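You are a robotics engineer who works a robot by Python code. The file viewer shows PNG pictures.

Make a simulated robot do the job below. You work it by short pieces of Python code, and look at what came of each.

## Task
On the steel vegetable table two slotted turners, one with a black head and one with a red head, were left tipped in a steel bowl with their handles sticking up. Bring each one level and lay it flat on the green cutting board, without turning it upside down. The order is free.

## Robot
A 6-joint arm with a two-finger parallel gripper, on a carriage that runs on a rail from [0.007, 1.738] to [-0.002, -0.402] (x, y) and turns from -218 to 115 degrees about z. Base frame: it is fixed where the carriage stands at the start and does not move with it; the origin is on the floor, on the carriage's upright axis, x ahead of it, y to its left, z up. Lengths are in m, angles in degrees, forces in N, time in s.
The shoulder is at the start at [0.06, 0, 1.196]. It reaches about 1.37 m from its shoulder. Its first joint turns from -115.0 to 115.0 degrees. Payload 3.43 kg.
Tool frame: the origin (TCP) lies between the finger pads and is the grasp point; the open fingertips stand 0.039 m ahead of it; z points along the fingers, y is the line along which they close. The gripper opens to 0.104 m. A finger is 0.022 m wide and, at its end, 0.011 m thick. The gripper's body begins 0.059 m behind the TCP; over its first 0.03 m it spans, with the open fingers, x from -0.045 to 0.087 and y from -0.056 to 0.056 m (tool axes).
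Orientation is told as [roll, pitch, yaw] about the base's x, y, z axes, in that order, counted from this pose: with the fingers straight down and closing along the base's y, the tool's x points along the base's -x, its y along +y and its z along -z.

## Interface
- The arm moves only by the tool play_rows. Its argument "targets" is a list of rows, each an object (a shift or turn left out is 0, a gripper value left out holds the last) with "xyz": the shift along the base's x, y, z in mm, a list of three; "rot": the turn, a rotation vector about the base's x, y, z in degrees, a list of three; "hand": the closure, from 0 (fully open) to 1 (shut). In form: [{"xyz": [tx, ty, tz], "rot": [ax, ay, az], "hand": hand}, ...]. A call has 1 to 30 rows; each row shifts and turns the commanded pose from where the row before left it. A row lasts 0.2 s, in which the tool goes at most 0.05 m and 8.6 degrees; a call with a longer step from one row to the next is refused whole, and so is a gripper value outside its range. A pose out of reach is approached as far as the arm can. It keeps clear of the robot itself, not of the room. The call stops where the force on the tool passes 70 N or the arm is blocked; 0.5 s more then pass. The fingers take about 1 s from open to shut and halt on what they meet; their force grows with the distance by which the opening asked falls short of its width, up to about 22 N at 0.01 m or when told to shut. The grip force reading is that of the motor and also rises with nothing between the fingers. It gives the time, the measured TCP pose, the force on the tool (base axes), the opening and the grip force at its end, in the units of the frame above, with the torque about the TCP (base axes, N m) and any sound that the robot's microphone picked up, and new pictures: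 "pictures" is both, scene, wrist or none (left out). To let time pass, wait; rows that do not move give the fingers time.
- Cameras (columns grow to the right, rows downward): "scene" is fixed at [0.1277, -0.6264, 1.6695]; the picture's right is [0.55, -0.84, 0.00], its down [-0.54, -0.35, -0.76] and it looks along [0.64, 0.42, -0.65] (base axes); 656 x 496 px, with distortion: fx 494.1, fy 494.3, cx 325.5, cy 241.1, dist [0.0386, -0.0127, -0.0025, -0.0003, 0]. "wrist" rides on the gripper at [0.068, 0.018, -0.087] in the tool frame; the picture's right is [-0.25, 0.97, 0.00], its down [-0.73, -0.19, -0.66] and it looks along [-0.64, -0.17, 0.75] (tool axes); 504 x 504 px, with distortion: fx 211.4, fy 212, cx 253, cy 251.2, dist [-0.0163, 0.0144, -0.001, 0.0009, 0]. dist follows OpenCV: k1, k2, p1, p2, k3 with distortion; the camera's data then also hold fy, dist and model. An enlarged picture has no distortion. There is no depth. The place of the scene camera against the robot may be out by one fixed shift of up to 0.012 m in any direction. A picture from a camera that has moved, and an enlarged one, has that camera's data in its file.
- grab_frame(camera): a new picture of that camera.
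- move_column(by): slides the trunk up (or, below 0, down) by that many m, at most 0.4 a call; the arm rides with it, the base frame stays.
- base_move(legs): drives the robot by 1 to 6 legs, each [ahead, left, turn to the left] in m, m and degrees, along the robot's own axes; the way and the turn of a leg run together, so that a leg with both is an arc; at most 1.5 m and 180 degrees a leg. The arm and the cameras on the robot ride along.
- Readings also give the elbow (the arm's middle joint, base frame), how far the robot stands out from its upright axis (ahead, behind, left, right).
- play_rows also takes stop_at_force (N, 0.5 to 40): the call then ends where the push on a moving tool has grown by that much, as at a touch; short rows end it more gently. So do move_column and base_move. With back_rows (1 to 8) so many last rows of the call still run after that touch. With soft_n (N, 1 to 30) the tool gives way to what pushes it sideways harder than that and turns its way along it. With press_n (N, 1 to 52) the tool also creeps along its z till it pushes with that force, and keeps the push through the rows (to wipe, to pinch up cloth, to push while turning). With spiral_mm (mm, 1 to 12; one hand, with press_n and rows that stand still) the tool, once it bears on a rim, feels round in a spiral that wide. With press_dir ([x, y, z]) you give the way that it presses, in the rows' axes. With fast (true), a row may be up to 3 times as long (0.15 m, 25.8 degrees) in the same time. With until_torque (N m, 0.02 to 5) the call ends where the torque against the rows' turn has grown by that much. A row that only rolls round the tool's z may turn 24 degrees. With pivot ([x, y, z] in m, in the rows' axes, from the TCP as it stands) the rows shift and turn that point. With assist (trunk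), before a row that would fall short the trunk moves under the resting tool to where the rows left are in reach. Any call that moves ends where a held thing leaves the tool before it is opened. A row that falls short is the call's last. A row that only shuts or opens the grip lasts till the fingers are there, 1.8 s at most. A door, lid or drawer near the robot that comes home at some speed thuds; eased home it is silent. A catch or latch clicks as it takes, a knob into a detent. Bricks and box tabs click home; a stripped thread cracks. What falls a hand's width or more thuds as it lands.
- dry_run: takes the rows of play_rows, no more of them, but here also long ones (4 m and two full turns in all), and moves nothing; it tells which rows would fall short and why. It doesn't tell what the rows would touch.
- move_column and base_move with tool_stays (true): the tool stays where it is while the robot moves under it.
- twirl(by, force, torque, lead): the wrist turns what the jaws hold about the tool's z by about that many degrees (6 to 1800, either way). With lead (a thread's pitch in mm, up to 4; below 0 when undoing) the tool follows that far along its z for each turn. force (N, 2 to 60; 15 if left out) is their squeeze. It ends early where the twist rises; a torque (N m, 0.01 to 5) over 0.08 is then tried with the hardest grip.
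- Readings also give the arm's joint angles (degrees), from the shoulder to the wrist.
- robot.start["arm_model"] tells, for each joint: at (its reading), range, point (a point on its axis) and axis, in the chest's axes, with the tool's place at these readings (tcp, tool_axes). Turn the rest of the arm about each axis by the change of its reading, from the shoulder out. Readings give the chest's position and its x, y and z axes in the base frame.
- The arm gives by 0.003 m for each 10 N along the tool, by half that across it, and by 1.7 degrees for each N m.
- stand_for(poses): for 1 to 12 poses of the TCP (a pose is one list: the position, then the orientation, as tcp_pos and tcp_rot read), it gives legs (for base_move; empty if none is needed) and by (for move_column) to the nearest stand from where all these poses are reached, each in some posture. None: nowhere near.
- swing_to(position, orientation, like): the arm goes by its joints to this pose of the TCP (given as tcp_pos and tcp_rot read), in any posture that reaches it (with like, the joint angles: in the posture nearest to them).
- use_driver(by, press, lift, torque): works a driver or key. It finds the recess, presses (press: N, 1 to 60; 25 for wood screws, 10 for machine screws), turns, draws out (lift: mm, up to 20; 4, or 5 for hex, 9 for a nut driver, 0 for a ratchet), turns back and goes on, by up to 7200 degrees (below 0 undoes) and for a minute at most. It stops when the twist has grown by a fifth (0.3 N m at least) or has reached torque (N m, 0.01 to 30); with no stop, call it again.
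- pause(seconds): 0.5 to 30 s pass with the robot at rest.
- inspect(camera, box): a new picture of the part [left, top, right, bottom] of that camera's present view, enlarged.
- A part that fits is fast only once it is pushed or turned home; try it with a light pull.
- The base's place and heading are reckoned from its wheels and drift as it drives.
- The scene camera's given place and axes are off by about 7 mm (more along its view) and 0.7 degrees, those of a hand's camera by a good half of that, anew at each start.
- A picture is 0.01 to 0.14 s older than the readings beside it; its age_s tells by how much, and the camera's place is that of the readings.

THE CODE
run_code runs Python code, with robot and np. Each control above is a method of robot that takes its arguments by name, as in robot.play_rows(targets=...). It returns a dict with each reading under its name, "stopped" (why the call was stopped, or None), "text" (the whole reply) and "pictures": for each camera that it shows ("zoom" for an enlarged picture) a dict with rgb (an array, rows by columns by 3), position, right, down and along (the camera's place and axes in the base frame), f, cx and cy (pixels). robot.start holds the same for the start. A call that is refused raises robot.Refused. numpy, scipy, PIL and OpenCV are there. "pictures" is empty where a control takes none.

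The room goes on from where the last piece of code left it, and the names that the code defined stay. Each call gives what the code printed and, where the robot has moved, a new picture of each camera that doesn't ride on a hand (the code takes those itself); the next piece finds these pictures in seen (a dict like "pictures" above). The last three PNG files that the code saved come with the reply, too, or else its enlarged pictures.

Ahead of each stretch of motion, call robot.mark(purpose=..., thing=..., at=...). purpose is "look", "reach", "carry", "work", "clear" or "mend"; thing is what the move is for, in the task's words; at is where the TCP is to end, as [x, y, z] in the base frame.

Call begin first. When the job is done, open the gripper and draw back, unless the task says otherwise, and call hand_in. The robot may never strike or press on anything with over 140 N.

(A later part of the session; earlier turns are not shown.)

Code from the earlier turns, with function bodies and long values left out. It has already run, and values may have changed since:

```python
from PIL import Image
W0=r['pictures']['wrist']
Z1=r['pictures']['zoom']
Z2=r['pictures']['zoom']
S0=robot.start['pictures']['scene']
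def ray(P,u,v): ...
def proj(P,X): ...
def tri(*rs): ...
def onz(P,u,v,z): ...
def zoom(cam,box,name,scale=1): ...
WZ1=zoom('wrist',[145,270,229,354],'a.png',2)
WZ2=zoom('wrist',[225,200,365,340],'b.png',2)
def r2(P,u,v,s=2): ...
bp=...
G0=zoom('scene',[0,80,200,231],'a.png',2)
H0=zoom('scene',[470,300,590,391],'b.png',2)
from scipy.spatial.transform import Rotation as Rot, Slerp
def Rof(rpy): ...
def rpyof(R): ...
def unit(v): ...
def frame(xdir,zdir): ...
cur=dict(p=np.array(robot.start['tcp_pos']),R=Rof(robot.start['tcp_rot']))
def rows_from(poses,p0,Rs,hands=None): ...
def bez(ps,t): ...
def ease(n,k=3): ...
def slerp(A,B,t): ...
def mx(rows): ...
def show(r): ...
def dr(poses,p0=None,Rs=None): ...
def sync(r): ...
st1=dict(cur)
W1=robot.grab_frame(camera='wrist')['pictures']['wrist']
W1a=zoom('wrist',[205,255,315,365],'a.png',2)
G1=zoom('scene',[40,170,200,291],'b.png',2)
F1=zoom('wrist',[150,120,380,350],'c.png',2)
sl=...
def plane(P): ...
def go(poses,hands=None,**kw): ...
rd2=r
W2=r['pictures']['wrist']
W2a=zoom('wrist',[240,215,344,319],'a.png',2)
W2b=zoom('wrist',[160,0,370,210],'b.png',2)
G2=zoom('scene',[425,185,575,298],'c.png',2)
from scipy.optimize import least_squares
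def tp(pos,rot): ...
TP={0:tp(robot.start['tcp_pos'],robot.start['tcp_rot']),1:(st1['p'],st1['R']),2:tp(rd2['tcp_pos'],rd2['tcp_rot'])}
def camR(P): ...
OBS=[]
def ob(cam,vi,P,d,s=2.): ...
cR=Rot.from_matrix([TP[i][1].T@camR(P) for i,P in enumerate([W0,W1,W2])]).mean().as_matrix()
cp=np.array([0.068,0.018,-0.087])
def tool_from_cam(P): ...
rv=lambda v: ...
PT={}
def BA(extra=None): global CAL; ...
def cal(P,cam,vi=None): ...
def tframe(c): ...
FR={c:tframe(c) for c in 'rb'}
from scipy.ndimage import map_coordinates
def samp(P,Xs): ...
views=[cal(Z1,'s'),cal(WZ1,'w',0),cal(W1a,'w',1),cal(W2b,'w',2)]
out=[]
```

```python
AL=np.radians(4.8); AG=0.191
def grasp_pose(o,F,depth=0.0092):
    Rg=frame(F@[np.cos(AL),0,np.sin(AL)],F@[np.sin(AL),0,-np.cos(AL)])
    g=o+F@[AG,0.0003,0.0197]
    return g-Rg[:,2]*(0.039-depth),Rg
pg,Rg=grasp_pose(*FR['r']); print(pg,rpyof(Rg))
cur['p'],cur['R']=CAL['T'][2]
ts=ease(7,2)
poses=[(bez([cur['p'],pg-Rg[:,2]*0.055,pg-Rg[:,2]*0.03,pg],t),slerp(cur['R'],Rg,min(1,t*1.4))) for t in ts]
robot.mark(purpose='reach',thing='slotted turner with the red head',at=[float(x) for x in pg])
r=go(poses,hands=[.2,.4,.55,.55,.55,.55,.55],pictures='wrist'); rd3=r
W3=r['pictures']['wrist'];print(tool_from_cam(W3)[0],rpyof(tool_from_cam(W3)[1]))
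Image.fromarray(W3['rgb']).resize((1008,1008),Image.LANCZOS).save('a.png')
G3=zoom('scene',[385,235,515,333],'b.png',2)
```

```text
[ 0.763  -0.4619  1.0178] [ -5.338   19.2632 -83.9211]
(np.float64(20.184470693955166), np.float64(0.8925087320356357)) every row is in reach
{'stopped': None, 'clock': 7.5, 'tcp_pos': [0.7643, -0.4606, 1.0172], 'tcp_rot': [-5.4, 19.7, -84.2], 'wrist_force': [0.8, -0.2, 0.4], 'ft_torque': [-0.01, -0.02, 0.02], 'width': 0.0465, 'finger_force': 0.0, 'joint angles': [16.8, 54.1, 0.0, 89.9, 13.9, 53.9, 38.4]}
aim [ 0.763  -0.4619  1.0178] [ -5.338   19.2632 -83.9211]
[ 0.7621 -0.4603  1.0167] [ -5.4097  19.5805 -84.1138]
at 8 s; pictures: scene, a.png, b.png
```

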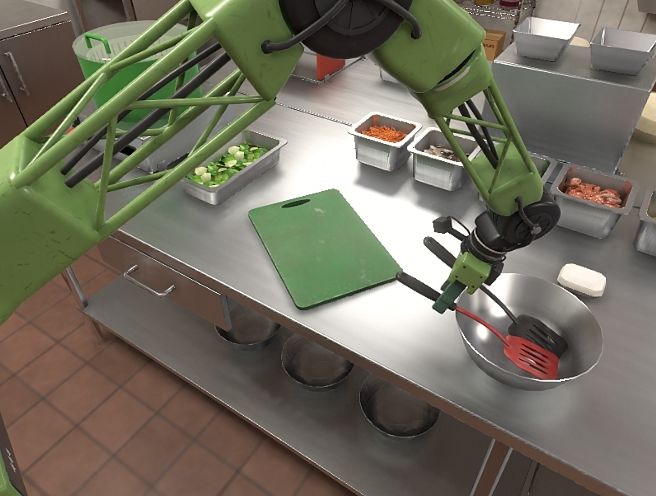

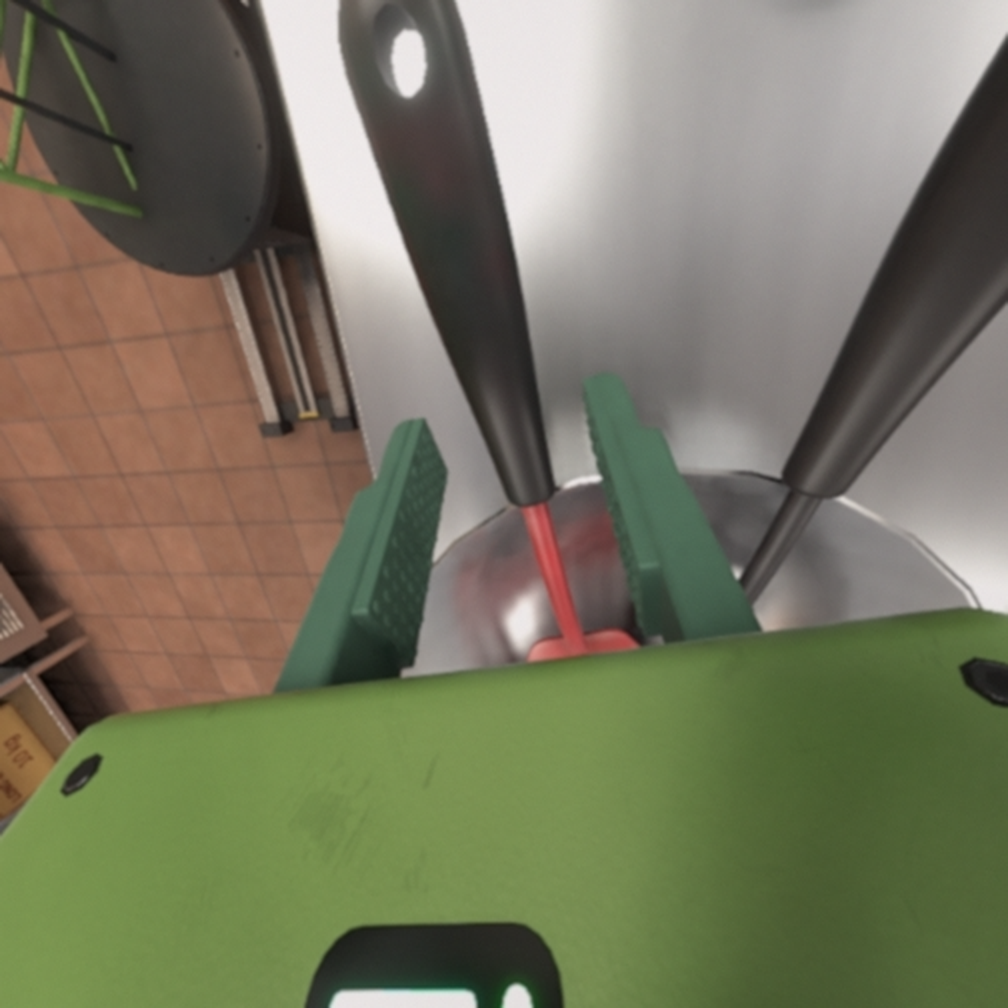

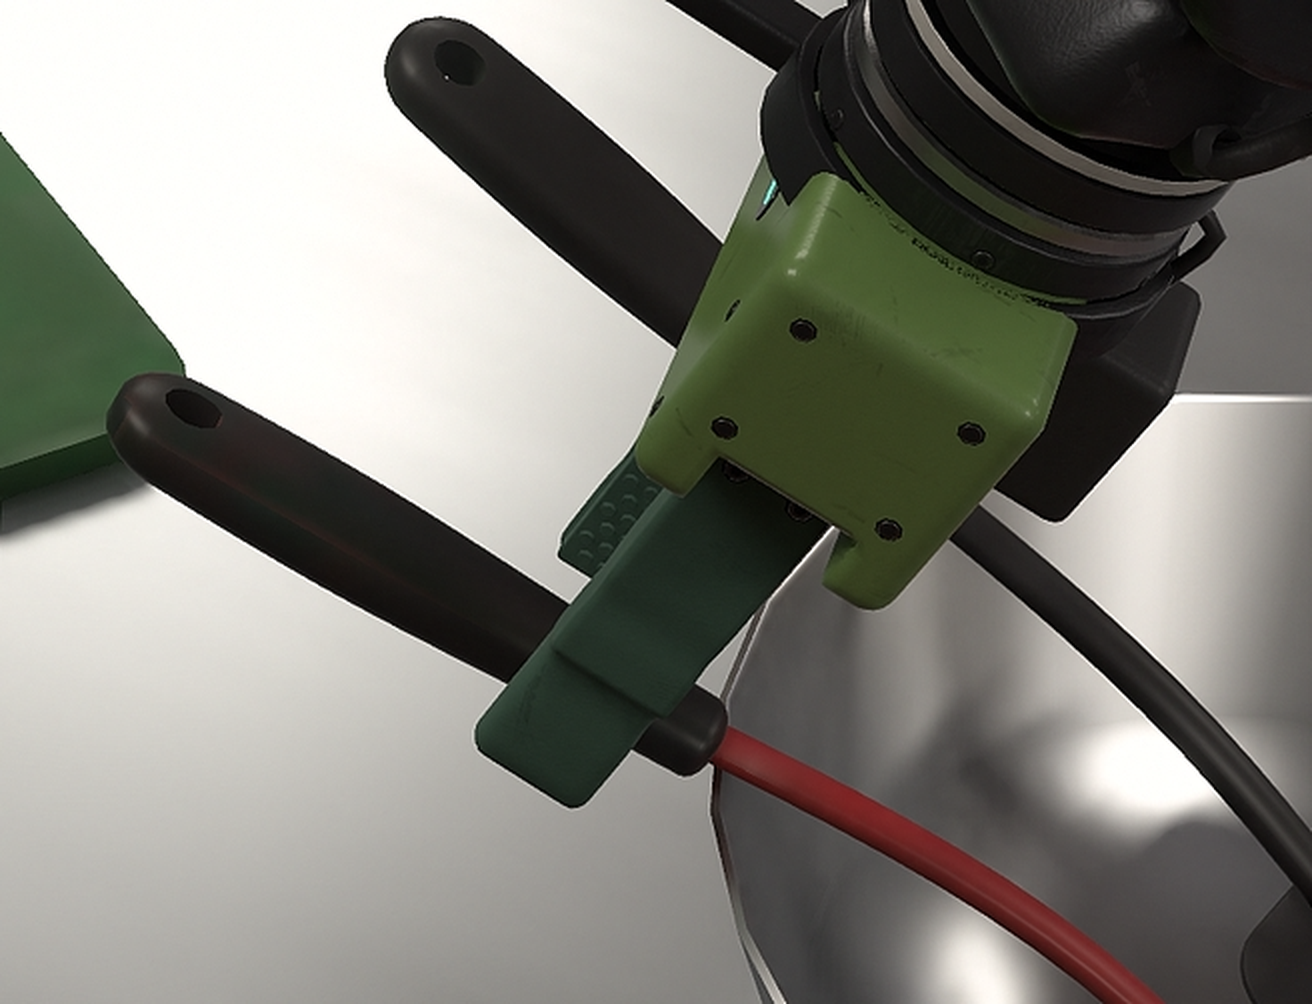

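```python
TP[3]=tool_from_cam(W3)
ob('s',3,G3,{'gA':(803,329),'gB':(971,433),'gC':(724,427),'gD':(888,529),'rh':(194,408),'bh':(460,62)})
W3b=zoom('wrist',[120,0,450,330],'b.png',2)
res=BA()
p,R=CAL['T'][3]
for k in('rh','rc','bh','bc','mark'): print(k,*res[k],R.T@(PT[k]-p))
robot.mark(purpose='reach',thing='slotted turner with the red head',at=[float(x) for x in pg])
r=robot.play_rows(targets=[{'hand':1.0}],pictures='wrist');show(r)
W4b=zoom('wrist',[120,0,450,330],'a.png',2)
G4=zoom('scene',[380,215,620,405],'c.png',2)
```

```text
chi2 69.3343555857967 120 scene [-0.0048  0.0011 -0.0038] [0.6072 0.3389 0.2352] wrist [-0.0022 -0.0012  0.0027] [ 0.3434 -0.0253  0.0482]
0 [-0.0013 -0.0001 -0.    ] [-0.0412 -0.0846  0.0136]
1 [ 0.0002  0.0001 -0.0002] [ 0.032   0.0149 -0.0459]
2 [-0.0002  0.0008  0.0001] [-0.0038  0.0203  0.0237]
3 [ 0.0003 -0.0009  0.0001] [0.0219 0.0106 0.0132]
rh [ 0.7516 -0.3766  1.0205] [0.0009 0.0007 0.001 ] [0.0815 0.0004 0.0252]
rc [ 0.7607 -0.4798  0.9829] [0.0012 0.0009 0.0014] [-0.0286 -0.0011  0.026 ]
bh [ 0.863  -0.3783  1.0247] [0.0012 0.0008 0.0012] [0.0706 0.1098 0.0065]
bc [ 0.8479 -0.4788  0.9823] [0.0014 0.001  0.0016] [-0.0363  0.0852  0.0157]
mark [ 0.975  -0.0302  0.8911] [0.0033 0.002  0.0023] [0.3412 0.2788 0.2297]
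{'stopped': None, 'clock': 8.5, 'tcp_pos': [0.7645, -0.4601, 1.017], 'tcp_rot': [-5.4, 19.7, -84.2], 'wrist_force': [-0.4, 0.0, 0.6], 'mean force': [0.06, -0.11, -0.09], 'ft_torque': [-0.01, 0.01, 0.01], 'width': 0.0, 'finger_force': 22.0, 'joint angles': [16.8, 54.1, 0.0, 89.9, 13.9, 53.9, 38.4]}
at 9 s; pictures: scene, b.png, a.png, c.png
```

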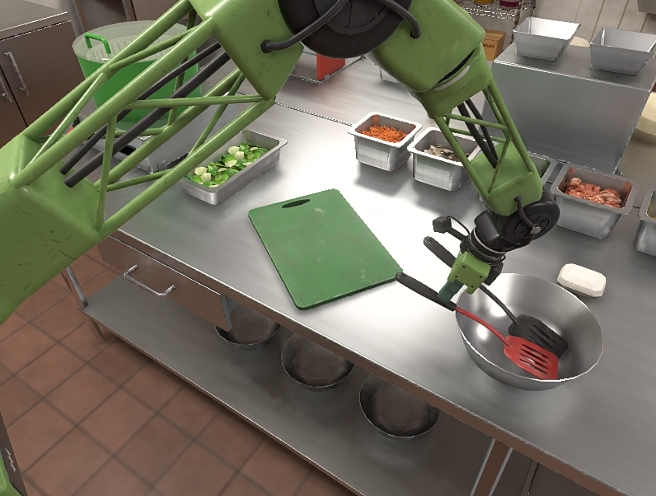

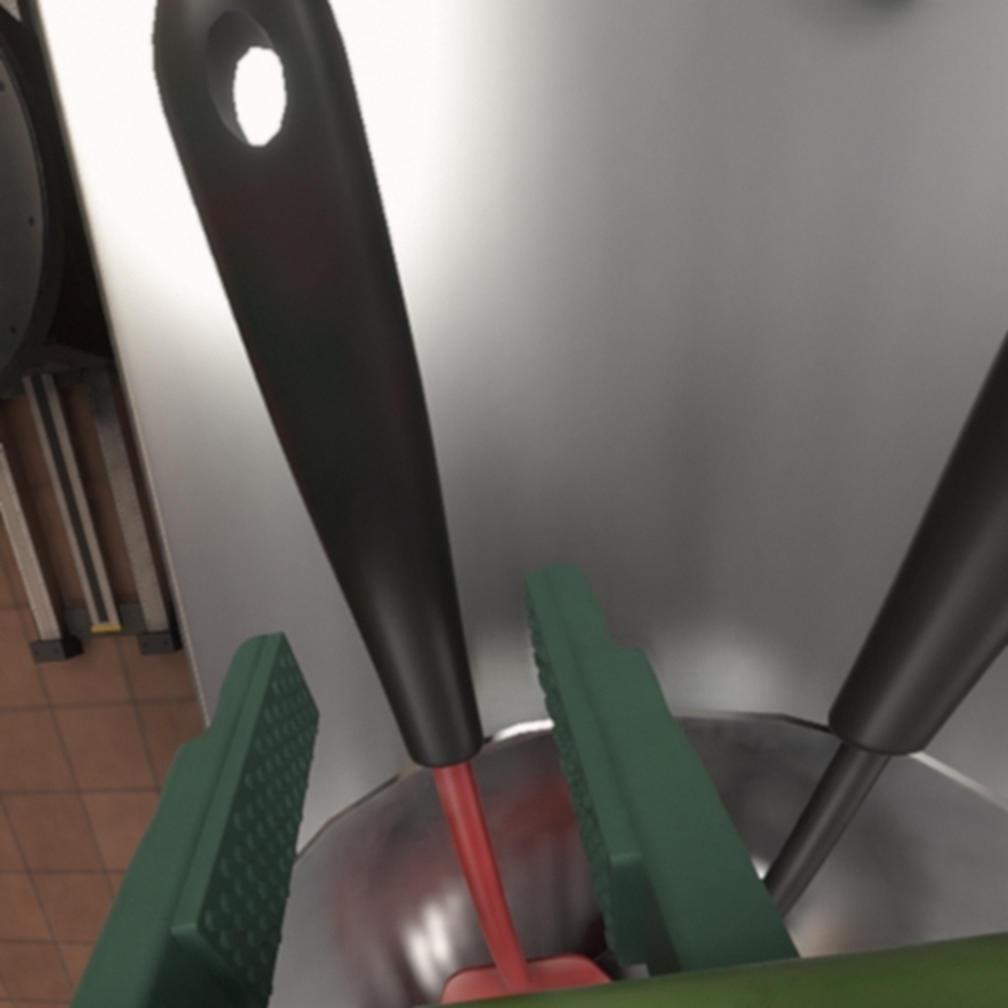

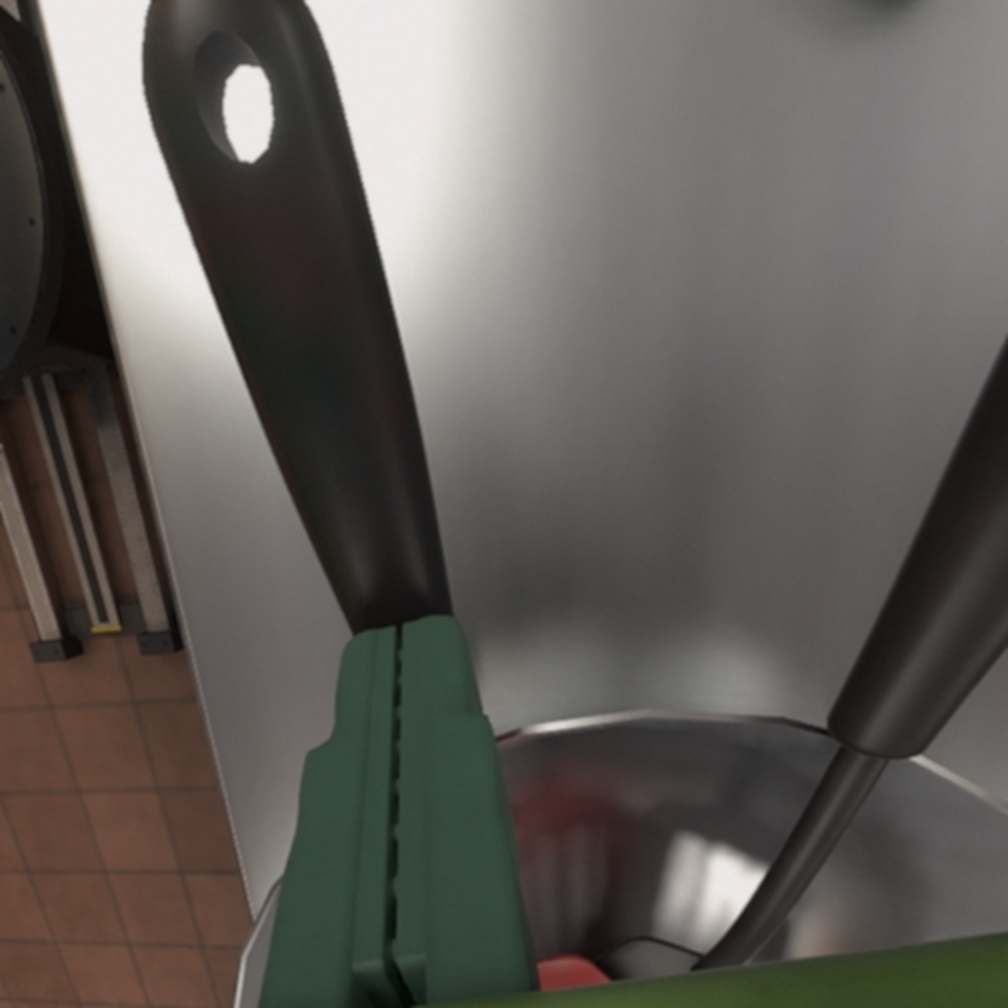

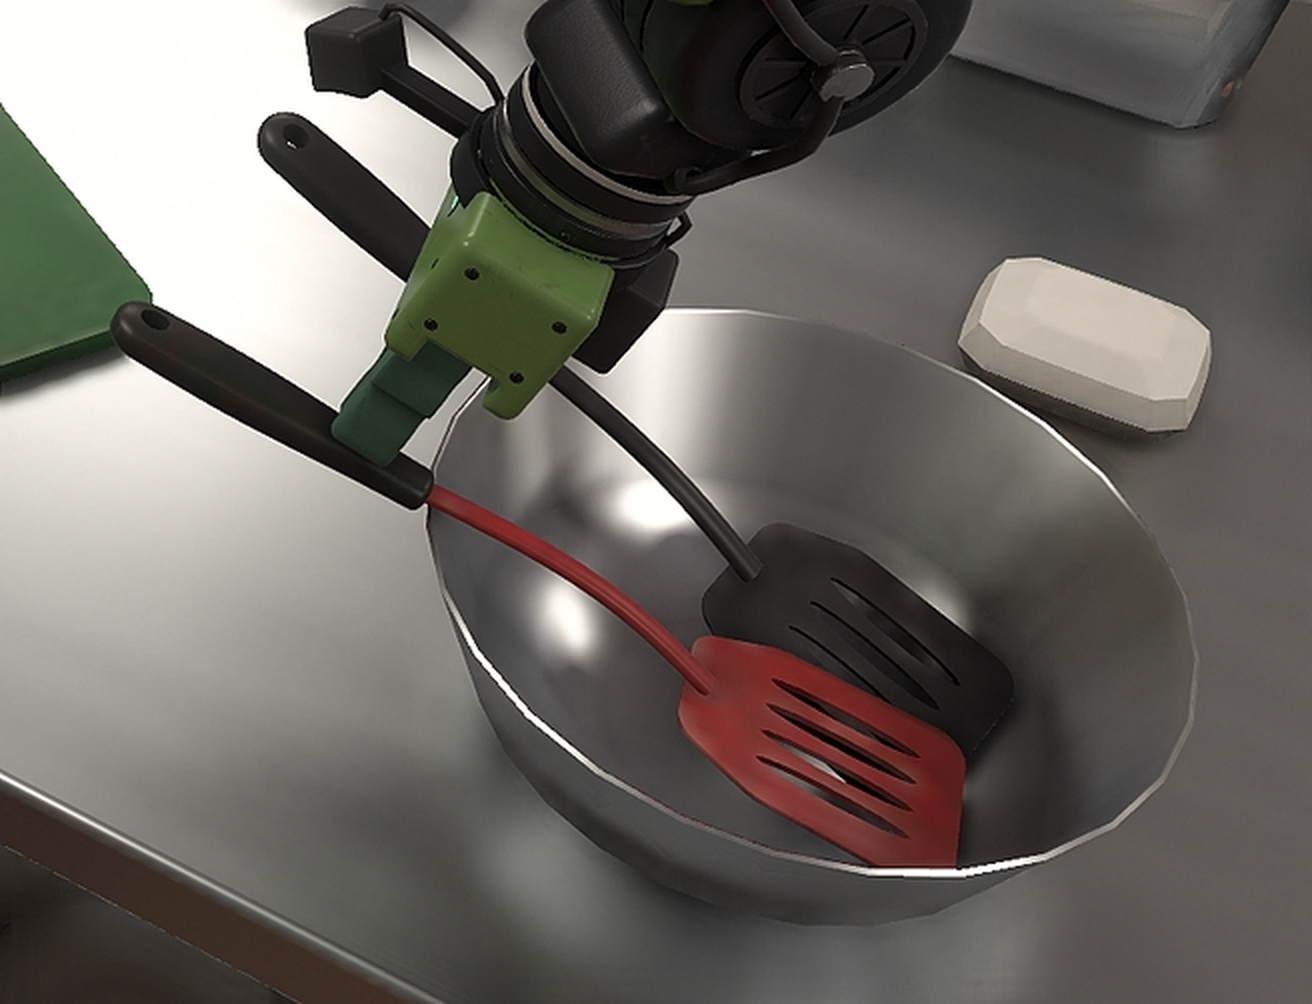

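```python
p,R=CAL['T'][3]
def tray(P,u,v,cam,vi):
    o,d=r2(cal(P,cam,vi),u,v);p,R=CAL['T'][vi];return R.T@(o-p),R.T@d
def atx(od,x): o,d=od;return o+d*(x-o[0])/d[0]
print('open',atx(tray(F1,823,222,'w',1),.0101),atx(tray(F1,108,397,'w',1),.0101))
print('46',atx(tray(W3b,283,633,'w',3),.0101),atx(tray(W3b,319,714,'w',3),-.0101),atx(tray(W3b,527,578,'w',3),.0101),tri(tray(W3b,527,578,'w',3),tray(G3,558,553,'s',3)))
print('0',atx(tray(W4b,399,626,'w',3),.0101))
G4b=zoom('scene',[385,235,515,333],'b.png',2)
W4c=zoom('wrist',[205,170,295,260],'a.png',2)
print(tool_from_cam(W4c)[0],tool_from_cam(W3)[0])
```

```text
open [0.0101 0.0523 0.0384] [ 0.0101 -0.0524  0.0384]
46 [ 0.0101 -0.0239  0.0281] [-0.0101 -0.0236  0.0275] [0.0101 0.0241 0.0269] (array([0.0098, 0.0241, 0.0281]), [0.0003, 0.0003])
0 [ 0.0101 -0.0001  0.0201]
[ 0.7618 -0.4605  1.0154] [ 0.7621 -0.4603  1.0167]
at 9 s; pictures: b.png, a.png
```

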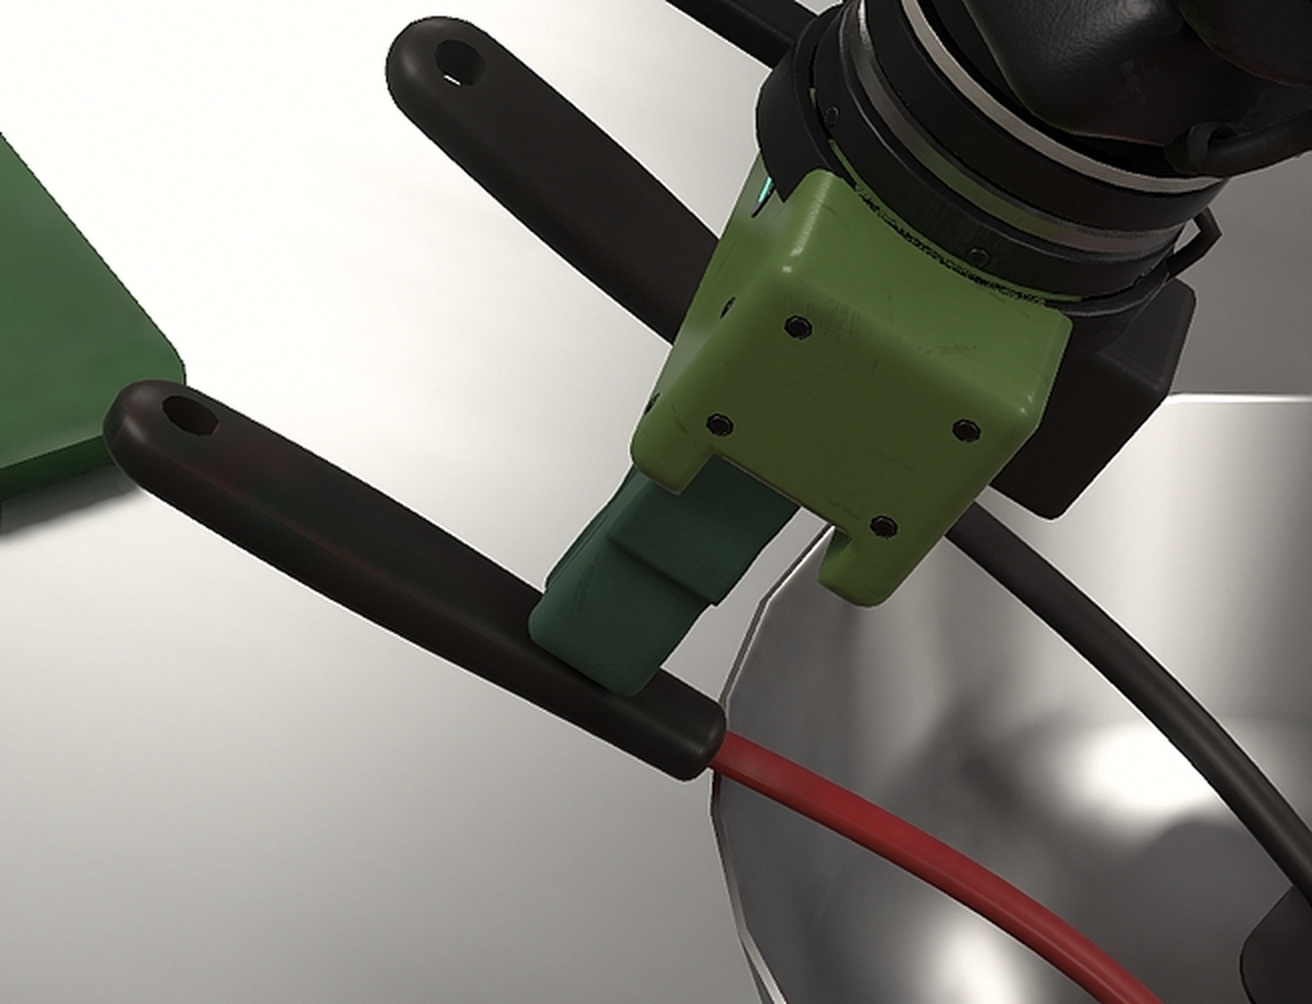

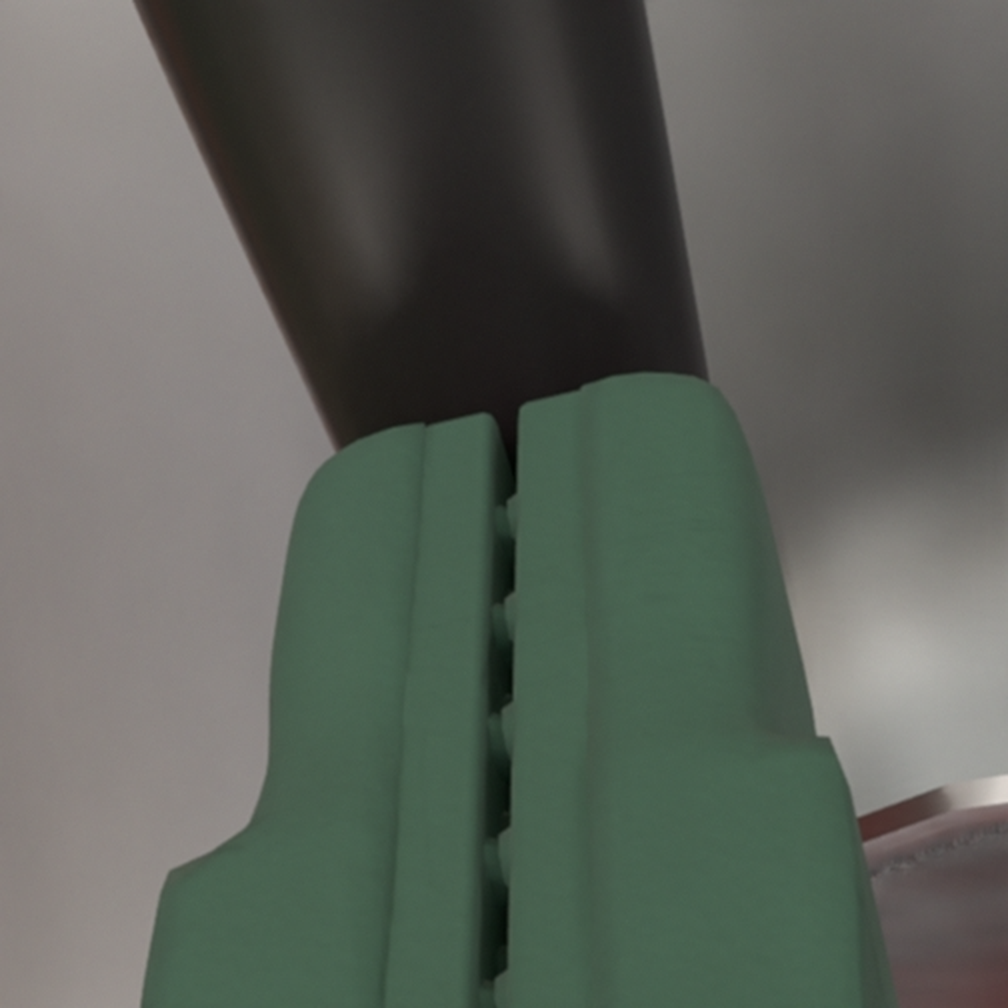

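```python
TP[4]=tool_from_cam(W4b)
ob('s',4,G4b,{'gA':(798,326),'gB':(966,430),'gC':(719,424),'gD':(883,526),'xh':(191,415)})
ob('w',4,W4b,{'xh':(234,97)},4); ob('w',3,W3b,{'rh':(247,78)},4); ob('w',3,W3b,{'bc':(872,737)},8);ob('w',4,W4b,{'bc':(870,740)},8)
res=BA()
p,R=CAL['T'][4]
for k in('rh','xh','rc','mark'): print(k,*res[k],R.T@(PT[k]-p))
FR={c:tframe(c) for c in 'rb'}
def grasp_pose(o,F,depth=0.009):
    Rg=frame(F@[np.cos(AL),0,np.sin(AL)],F@[np.sin(AL),0,-np.cos(AL)])
    g=o+F@[AG,0.0003,0.0197]
    return g-Rg[:,2]*(0.0232-depth),Rg
pg,Rg=grasp_pose(*FR['r']); pg=pg+0.75*(PT['xh']-PT['rh'])
d=R.T@(pg-p);print(pg,d)
assert abs(d[2]-0.015)<0.003 and abs(d[1])<0.003
d[0]=0
cur['p'],cur['R']=p,R
pg=p+R@d
robot.mark(purpose='mend',thing='slotted turner with the red head',at=[float(x) for x in pg])
pb=p-R[:,2]*0.0015
r=go([(pb,R),(pb,R)]+[(pb+(pg-pb)*t,R) for t in(.3,.75,1)],hands=[.58,.58,.58,.58,.58],pictures='wrist')
W5b=zoom('wrist',[120,0,450,330],'a.png',2)
G5=zoom('scene',[385,235,515,333],'b.png',2)
```

```text
chi2 73.71478270128436 135 scene [-0.0047  0.0013 -0.0036] [0.5984 0.3829 0.2175] wrist [-0.0021 -0.0011  0.0024] [0.3458 0.0172 0.0469]
0 [-0.0013 -0.     -0.0002] [-0.0228 -0.0738  0.0252]
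1 [ 0.0001  0.0002 -0.0003] [ 0.0339  0.023  -0.0444]
2 [-0.0003  0.0008 -0.0004] [-0.0174  0.0149  0.0232]
3 [-0.0002 -0.001  -0.0002] [ 0.0253 -0.0063  0.0067]
4 [ 0.0006 -0.      0.0009] [0.0146 0.0263 0.0053]
rh [ 0.7515 -0.3766  1.0199] [0.0007 0.0006 0.0009] [0.0809 0.     0.025 ]
xh [ 0.75   -0.3768  1.0194] [0.0008 0.0006 0.0011] [ 0.0806 -0.0014  0.0257]
rc [ 0.7606 -0.4797  0.9823] [0.0011 0.0009 0.0013] [-0.0293 -0.0013  0.026 ]
mark [ 0.9753 -0.0299  0.89  ] [0.0031 0.002  0.0021] [0.3411 0.2782 0.2301]
[ 0.7596 -0.4564  1.0021] [-0.0007 -0.001   0.015 ]
(np.float64(7.450120094396447), np.float64(0.0)) every row is in reach
{'stopped': None, 'clock': 9.8, 'tcp_pos': [0.7595, -0.4558, 1.0013], 'tcp_rot': [-5.4, 19.7, -84.2], 'wrist_force': [0.4, -0.4, 0.0], 'ft_torque': [0.0, 0.01, 0.01], 'width': 0.0435, 'finger_force': 0.1, 'joint angles': [16.7, 54.7, 0.0, 90.8, 14.3, 52.4, 38.0]}
aim [ 0.7595 -0.4558  1.0023] [ -5.3532  19.542  -84.1681]
at 10 s; pictures: scene, a.png, b.png
```

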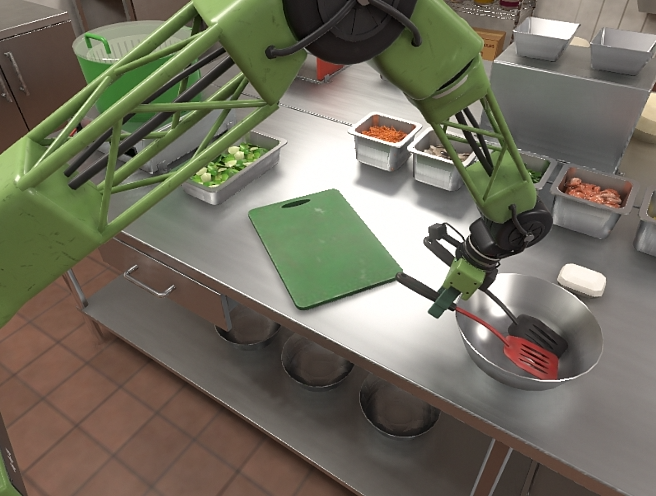

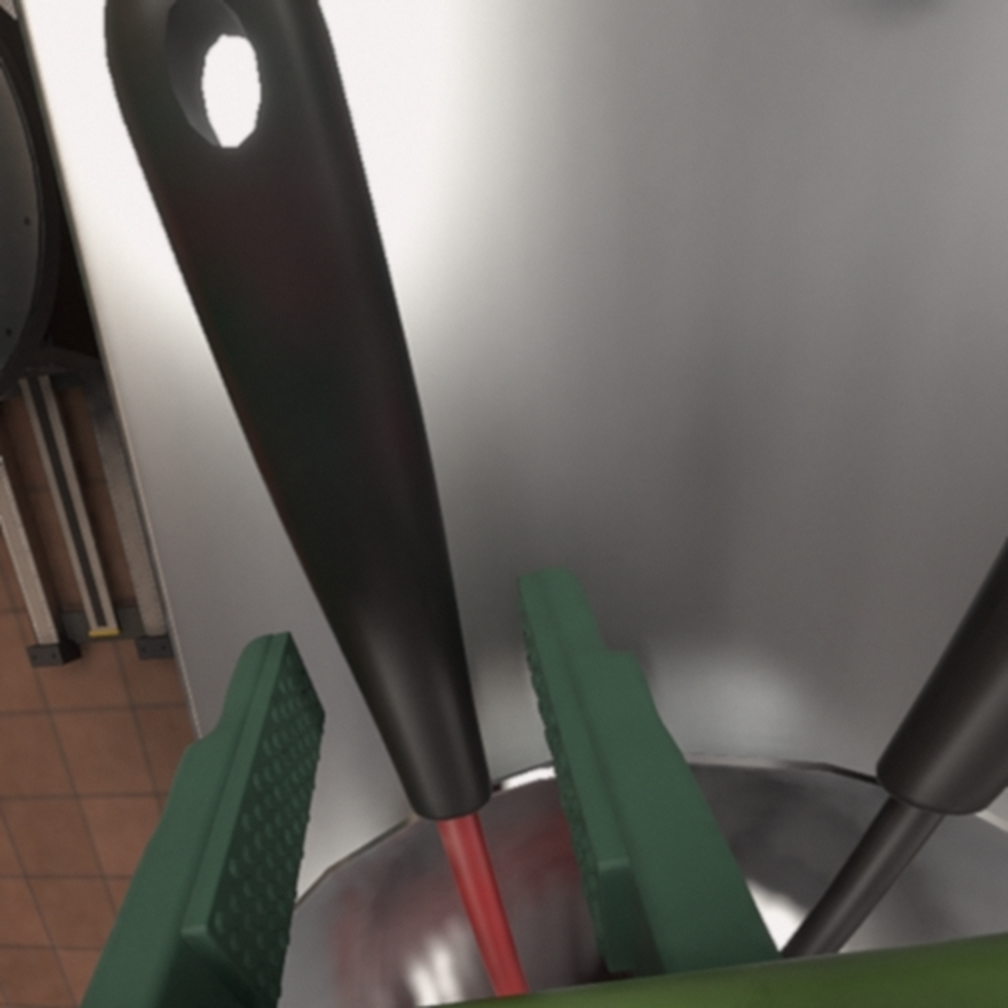

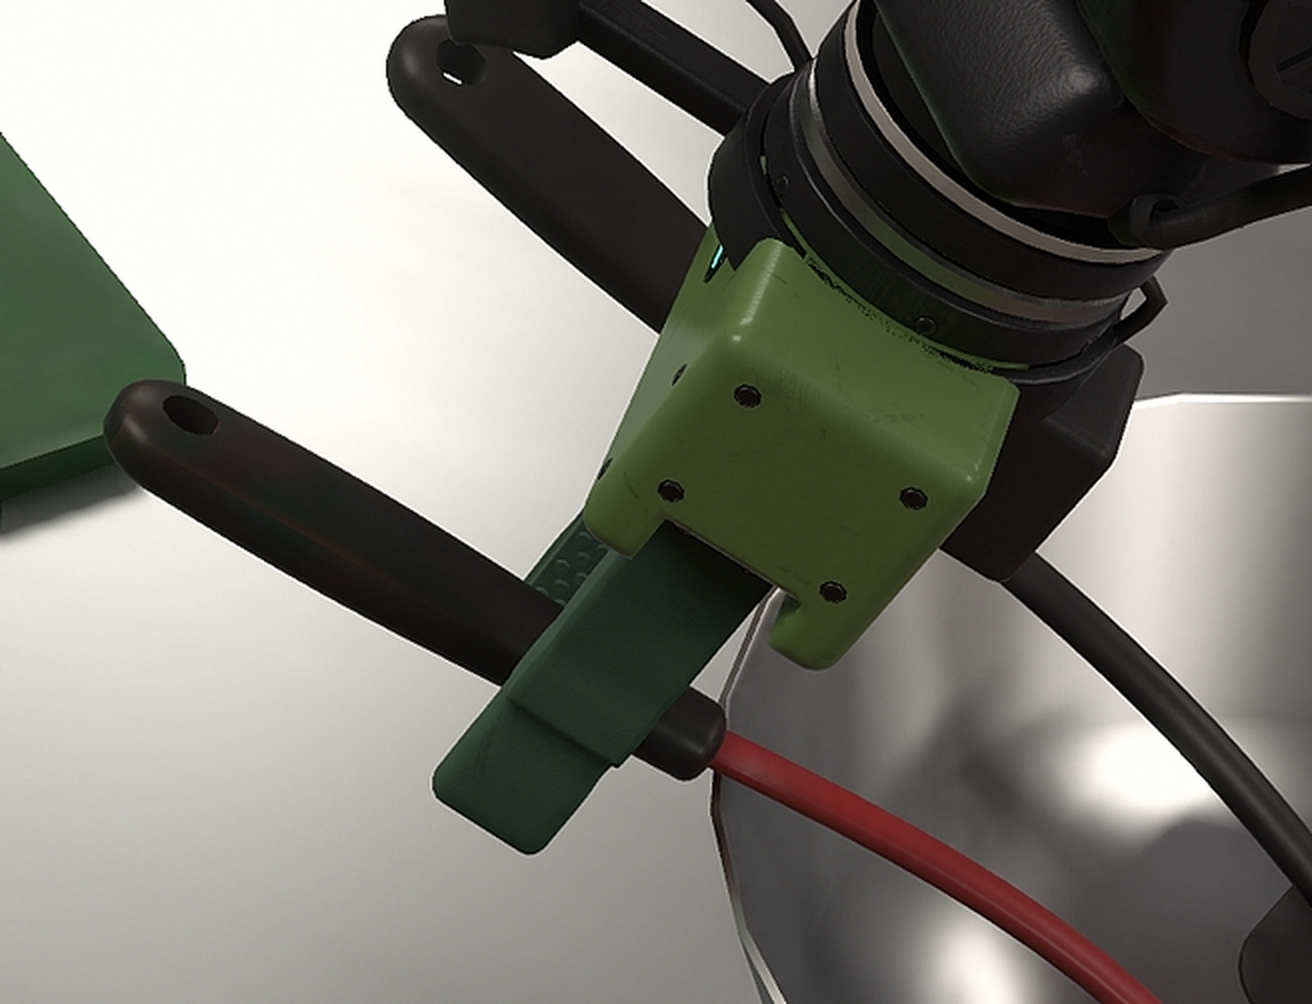

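```python
robot.mark(purpose='reach',thing='slotted turner with the red head',at=[float(x) for x in pg])
r=robot.play_rows(targets=[{'hand':1.0}],pictures='wrist');show(r)
W6b=zoom('wrist',[120,0,450,330],'a.png',2)
G6=zoom('scene',[380,215,620,405],'b.png',2)
ZB=PT['mark'][2]
Zc=cal(Z2,'s')
xx,yy=np.meshgrid(np.arange(1.25,0.55,-.001),np.arange(0.3,-0.8,-.001),indexing='ij')
im=samp(cal(S0,'s'),np.stack([xx,yy,0*xx+ZB],-1));im2=samp(Zc,np.stack([xx,yy,0*xx+ZB],-1));m=im2.sum(-1)>0;im[m]=im2[m]
im[50::100,::4]=[255,255,0];im[::4,::100]=[255,255,0]
Image.fromarray(im.astype('uint8')).save('c.png')
def line(a,b): return np.cross([*a,1],[*b,1])
L=[line((200,265),(640,156)),line((740,195),(1090,626)),line((1040,711),(530,884)),line((425,853),(160,335))]
BC=[]
for i in range(4):
    q=np.cross(L[i-1],L[i]);q=q[:2]/q[2];BC.append(onz(Zc,(q[0]+.5)/2-.5,(q[1]+.5)/2-.5,ZB))
BC=np.array(BC);print(BC,[np.linalg.norm(BC[i]-BC[i-1]) for i in range(4)])
bc=BC.mean(0);bu=unit(BC[0]+BC[1]-BC[2]-BC[3]);bv=np.cross(bu,[0,0,1]);print(bc,bu,bv)
```

```text
{'stopped': None, 'clock': 10.6, 'tcp_pos': [0.7595, -0.4559, 1.0015], 'tcp_rot': [-5.4, 19.7, -84.2], 'wrist_force': [-0.1, -1.0, -0.2], 'mean force': [0.08, -0.05, 0.04], 'ft_torque': [-0.02, -0.01, 0.01], 'width': 0.0216, 'finger_force': 21.9, 'joint angles': [16.7, 54.7, 0.0, 90.9, 14.3, 52.3, 38.0]}
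[[ 0.8741  0.1299  0.89  ]
 [ 1.0877 -0.014   0.89  ]
 [ 0.8842 -0.3282  0.89  ]
 [ 0.6638 -0.1878  0.89  ]] [np.float64(0.3809629508627768), np.float64(0.2575912145927997), np.float64(0.3743370450367312), np.float64(0.26126876948178135)]
[ 0.8774 -0.1     0.89  ] [ 0.5479  0.8366 -0.    ] [ 0.8366 -0.5479  0.    ]
at 11 s; pictures: scene, a.png, b.png, c.png
```

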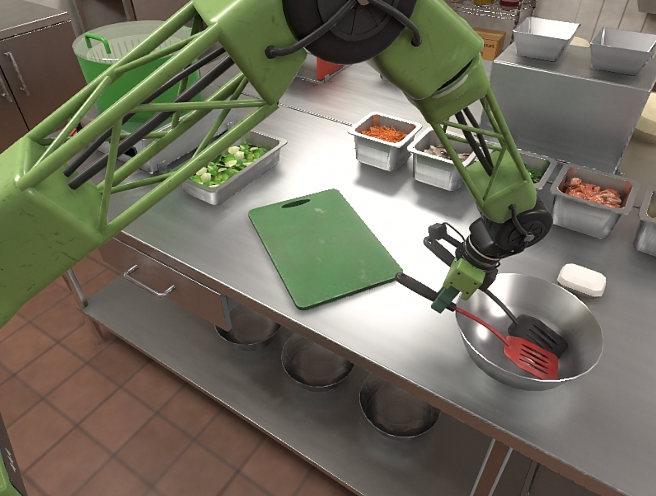

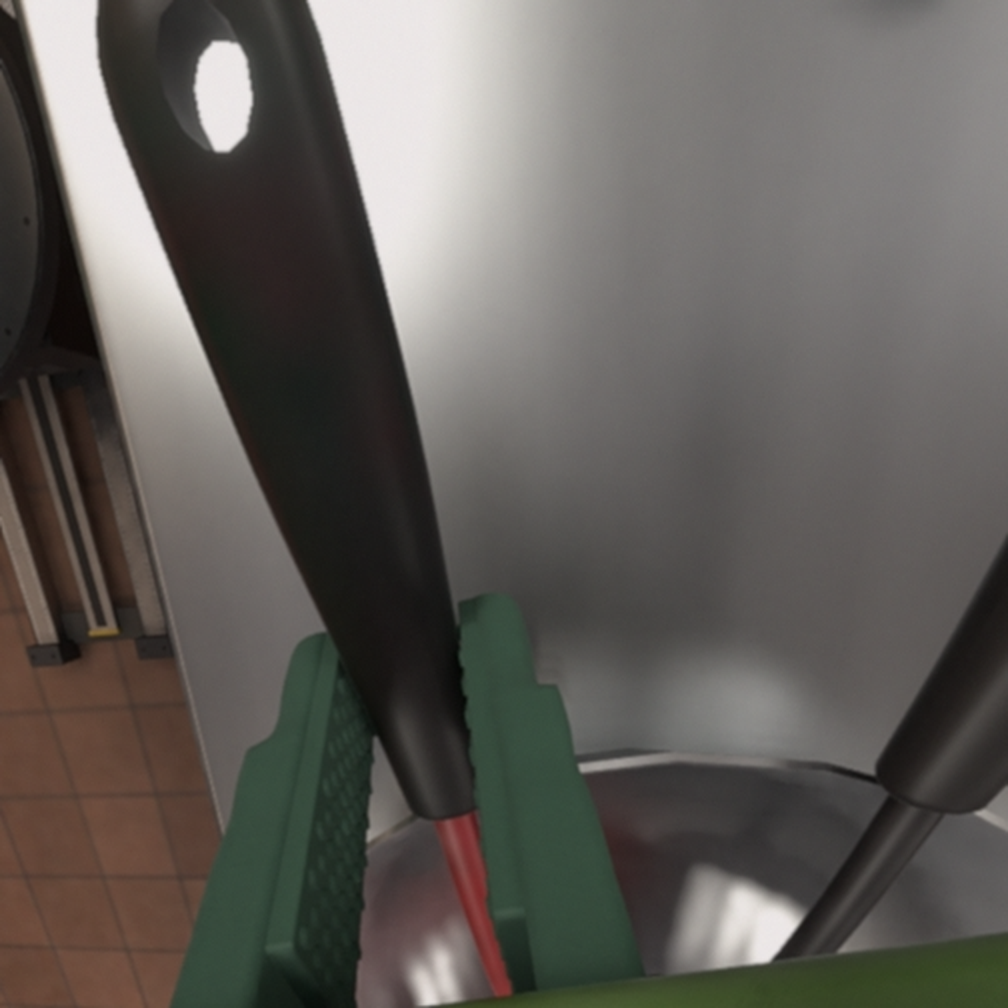

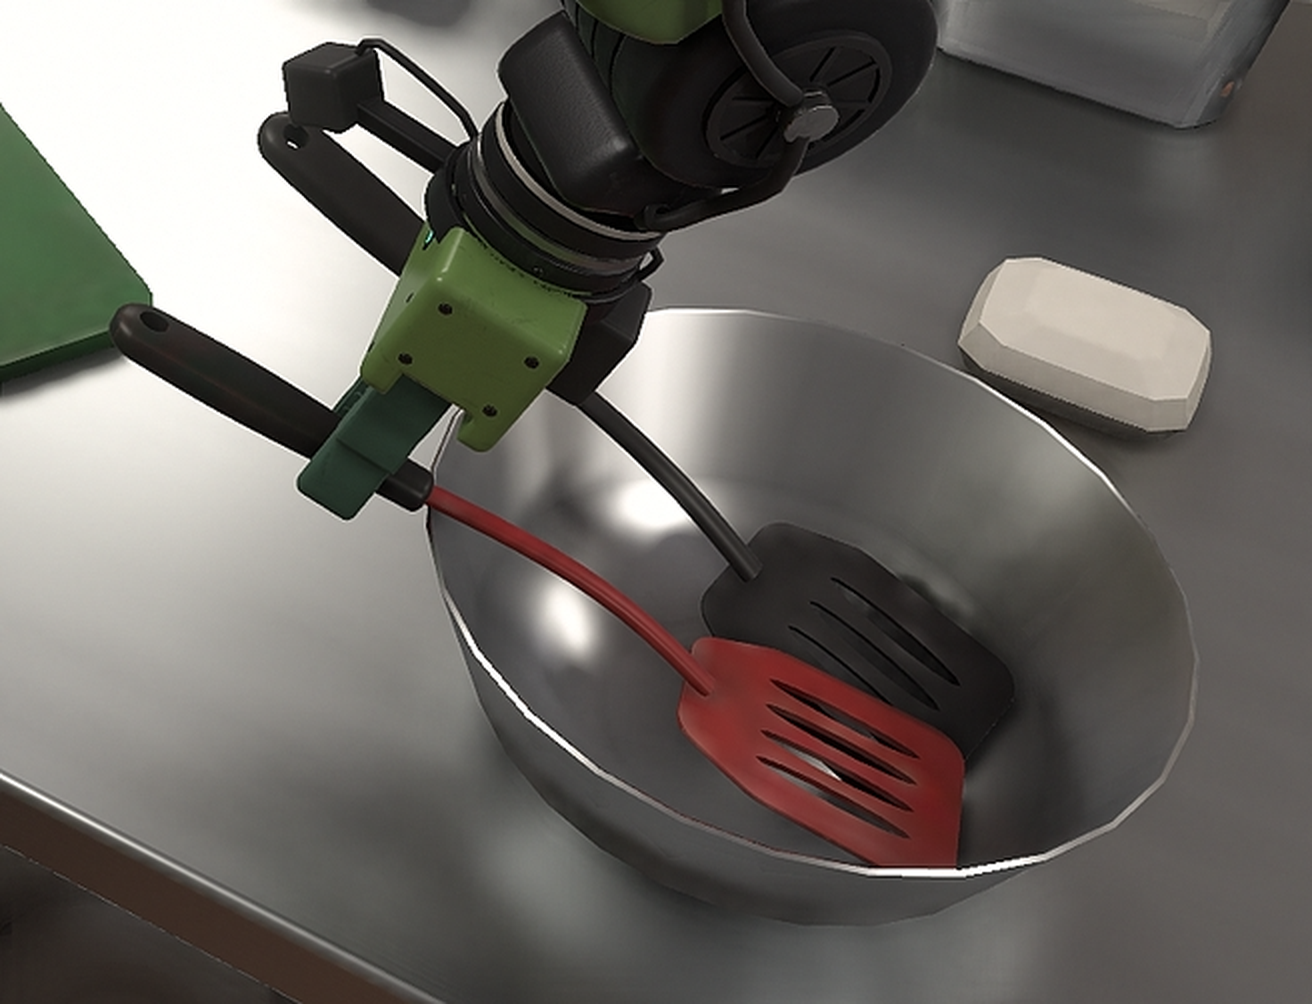

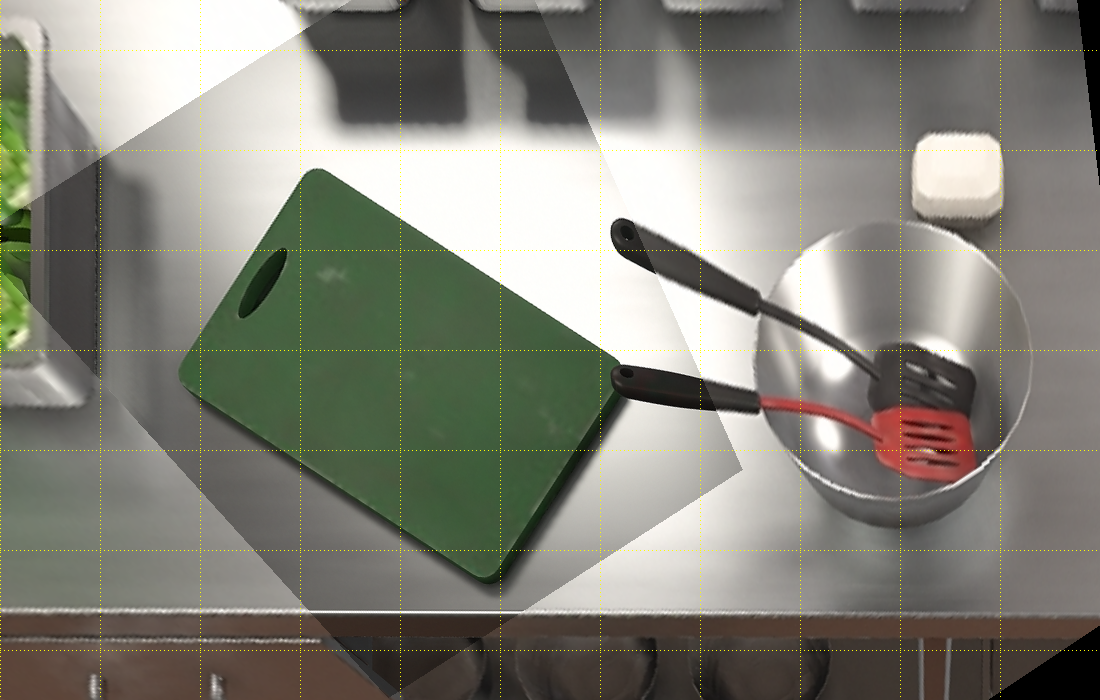

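```python
Zc1=cal(Z1,'s')
rim=np.array([onz(Zc1,(u+.5)/2-.5,(v+.5)/2-.5,0.974) for u,v in[(427,515),(473,654),(600,772),(775,852),(962,874),(1115,826),(1196,700),(1148,532),(1025,412),(857,327),(675,308),(457,415)]])
s=least_squares(lambda c:np.linalg.norm(rim[:,:2]-c[:2],axis=1)-c[2],[.8,-.6,.12]);BW=s.x;print(BW,s.fun)
TPTS=np.array([[x,y,z] for x,y,z in [(-.234,.038,.016),(-.234,-.038,.016),(-.165,.038,.022),(-.165,-.038,.022),(-.134,.025,.025),(-.134,-.025,.025),(-.08,0,.012),(0,0.022,.024),(0,-0.022,.024),(.093,0,.025)]])
def clear(poses,other=None):
    for p,R in poses:
        Q=p+TPTS@R.T;rr=np.linalg.norm(Q[:,:2]-BW[:2],axis=1)
        a=np.array([BW[2]-.04,.885]);b=np.array([BW[2],.974]);q=np.stack([rr,Q[:,2]],1)
        t=np.clip((q-a)@(b-a)/((b-a)@(b-a)),0,1);dw=np.linalg.norm(q-a-t[:,None]*(b-a),axis=1)
        do=np.linalg.norm(Q[:,None]-other[None],axis=2).min() if other is not None else 9
        print(p,rpyof(R).round(1),'bowl %.3f other %.3f low %.3f'%(dw.min(),do,Q[:,2].min()))
sm=lambda t:(lambda u:u*u*(3-2*u))(np.clip(t,0,1))
def carry(pend,Rend,n=24,lift=(0.0,0.005,0.11)):
    p0,Rs=cur['p'],cur['R']
    cps=[p0,p0+lift,p0+[0.01,0.08,0.135],np.array([pend[0],pend[1]-0.02,1.11]),pend]
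    tt=np.linspace(0,1,400);C=np.array([bez(cps,t) for t in tt]);sarc=np.r_[0,np.cumsum(np.linalg.norm(np.diff(C,axis=0),axis=1))];sarc/=sarc[-1]
    a,b=rpyof(Rs),rpyof(Rend);out=[]
    for s in ease(n,6):
        p=np.array([np.interp(s,sarc,C[:,i]) for i in range(3)])
        e=a+(b-a)*np.array([sm(s/.3),sm(s/.25),sm((s-.15)/.75)])
        out.append((p,Rof(e)))
    return out
Rpl=frame(bu,[0,0,-1])
plr=bc+bu*0.069-bv*0.06+[0,0,0.025]
poses=carry(plr+[0,0,0.03],Rpl)
o,F=FR['b'];other=np.array([o+F@[a,0,0.022] for a in np.linspace(.1,.285,20)])
clear(poses,other);print(dr(poses))
```

```text
[ 0.8065 -0.5964  0.1243] [ 0.0001  0.0011 -0.0005 -0.0008  0.0002  0.0008  0.0003 -0.0007 -0.0012
  0.0017 -0.0001 -0.0008]
[ 0.7595 -0.4555  1.0069] [ -5.3  19.5 -84.2] bowl 0.002 other 0.064 low 0.911
[ 0.7596 -0.4547  1.0161] [ -5.3  19.  -84.2] bowl 0.002 other 0.060 low 0.921
[ 0.7598 -0.4523  1.0297] [ -5.   17.7 -84.2] bowl 0.010 other 0.055 low 0.940
[ 0.7608 -0.4465  1.0471] [ -4.4  14.9 -84.2] bowl 0.024 other 0.056 low 0.969
[ 0.763  -0.4342  1.0662] [ -3.5  10.5 -84.2] bowl 0.050 other 0.067 low 1.006
[ 0.7674 -0.4131  1.0832] [ -2.2   5.1 -84.2] bowl 0.089 other 0.085 low 1.045
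[ 0.7738 -0.384   1.0953] [ -0.9   0.7 -85.2] bowl 0.101 other 0.090 low 1.068
[ 0.781  -0.3533  1.1016] [ -0.1  -0.  -87.2] bowl 0.103 other 0.088 low 1.077
[ 0.7884 -0.3221  1.1041] [  0.  -0. -90.] bowl 0.106 other 0.093 low 1.079
[ 0.796  -0.2909  1.1038] [  0.   -0.  -93.5] bowl 0.109 other 0.089 low 1.079
[ 0.8037 -0.2597  1.1013] [  0.   -0.  -97.5] bowl 0.112 other 0.084 low 1.076
[ 0.8114 -0.2288  1.0969] [   0.    -0.  -101.7] bowl 0.107 other 0.079 low 1.072
[ 0.8191 -0.1982  1.0906] [   0.    -0.  -106.1] bowl 0.108 other 0.076 low 1.066
[ 0.8268 -0.1681  1.0823] [   0.    -0.  -110.3] bowl 0.118 other 0.079 low 1.057
[ 0.8342 -0.1385  1.0721] [   0.    -0.  -114.2] bowl 0.135 other 0.094 low 1.047
[ 0.8415 -0.1098  1.0595] [   0.    -0.  -117.7] bowl 0.157 other 0.108 low 1.035
[ 0.8484 -0.0823  1.0443] [   0.     0.  -120.4] bowl 0.180 other 0.121 low 1.019
[ 0.8547 -0.0568  1.0257] [   0.    -0.  -122.4] bowl 0.203 other 0.138 low 1.001
[ 0.8593 -0.0376  1.0066] [   0.    -0.  -123.1] bowl 0.221 other 0.153 low 0.982
[ 0.8624 -0.0243  0.9881] [   0.    -0.  -123.2] bowl 0.234 other 0.166 low 0.963
[ 0.8641 -0.0162  0.9717] [   0.    -0.  -123.2] bowl 0.242 other 0.176 low 0.947
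[ 0.8648 -0.012   0.9586] [   0.    -0.  -123.2] bowl 0.247 other 0.184 low 0.934
[ 0.865  -0.0101  0.9496] [   0.    -0.  -123.2] bowl 0.251 other 0.189 low 0.925
[ 0.865  -0.0094  0.945 ] [   0.    -0.  -123.2] bowl 0.252 other 0.192 low 0.920
every row is in reach
at 11 s; pictures: scene
```

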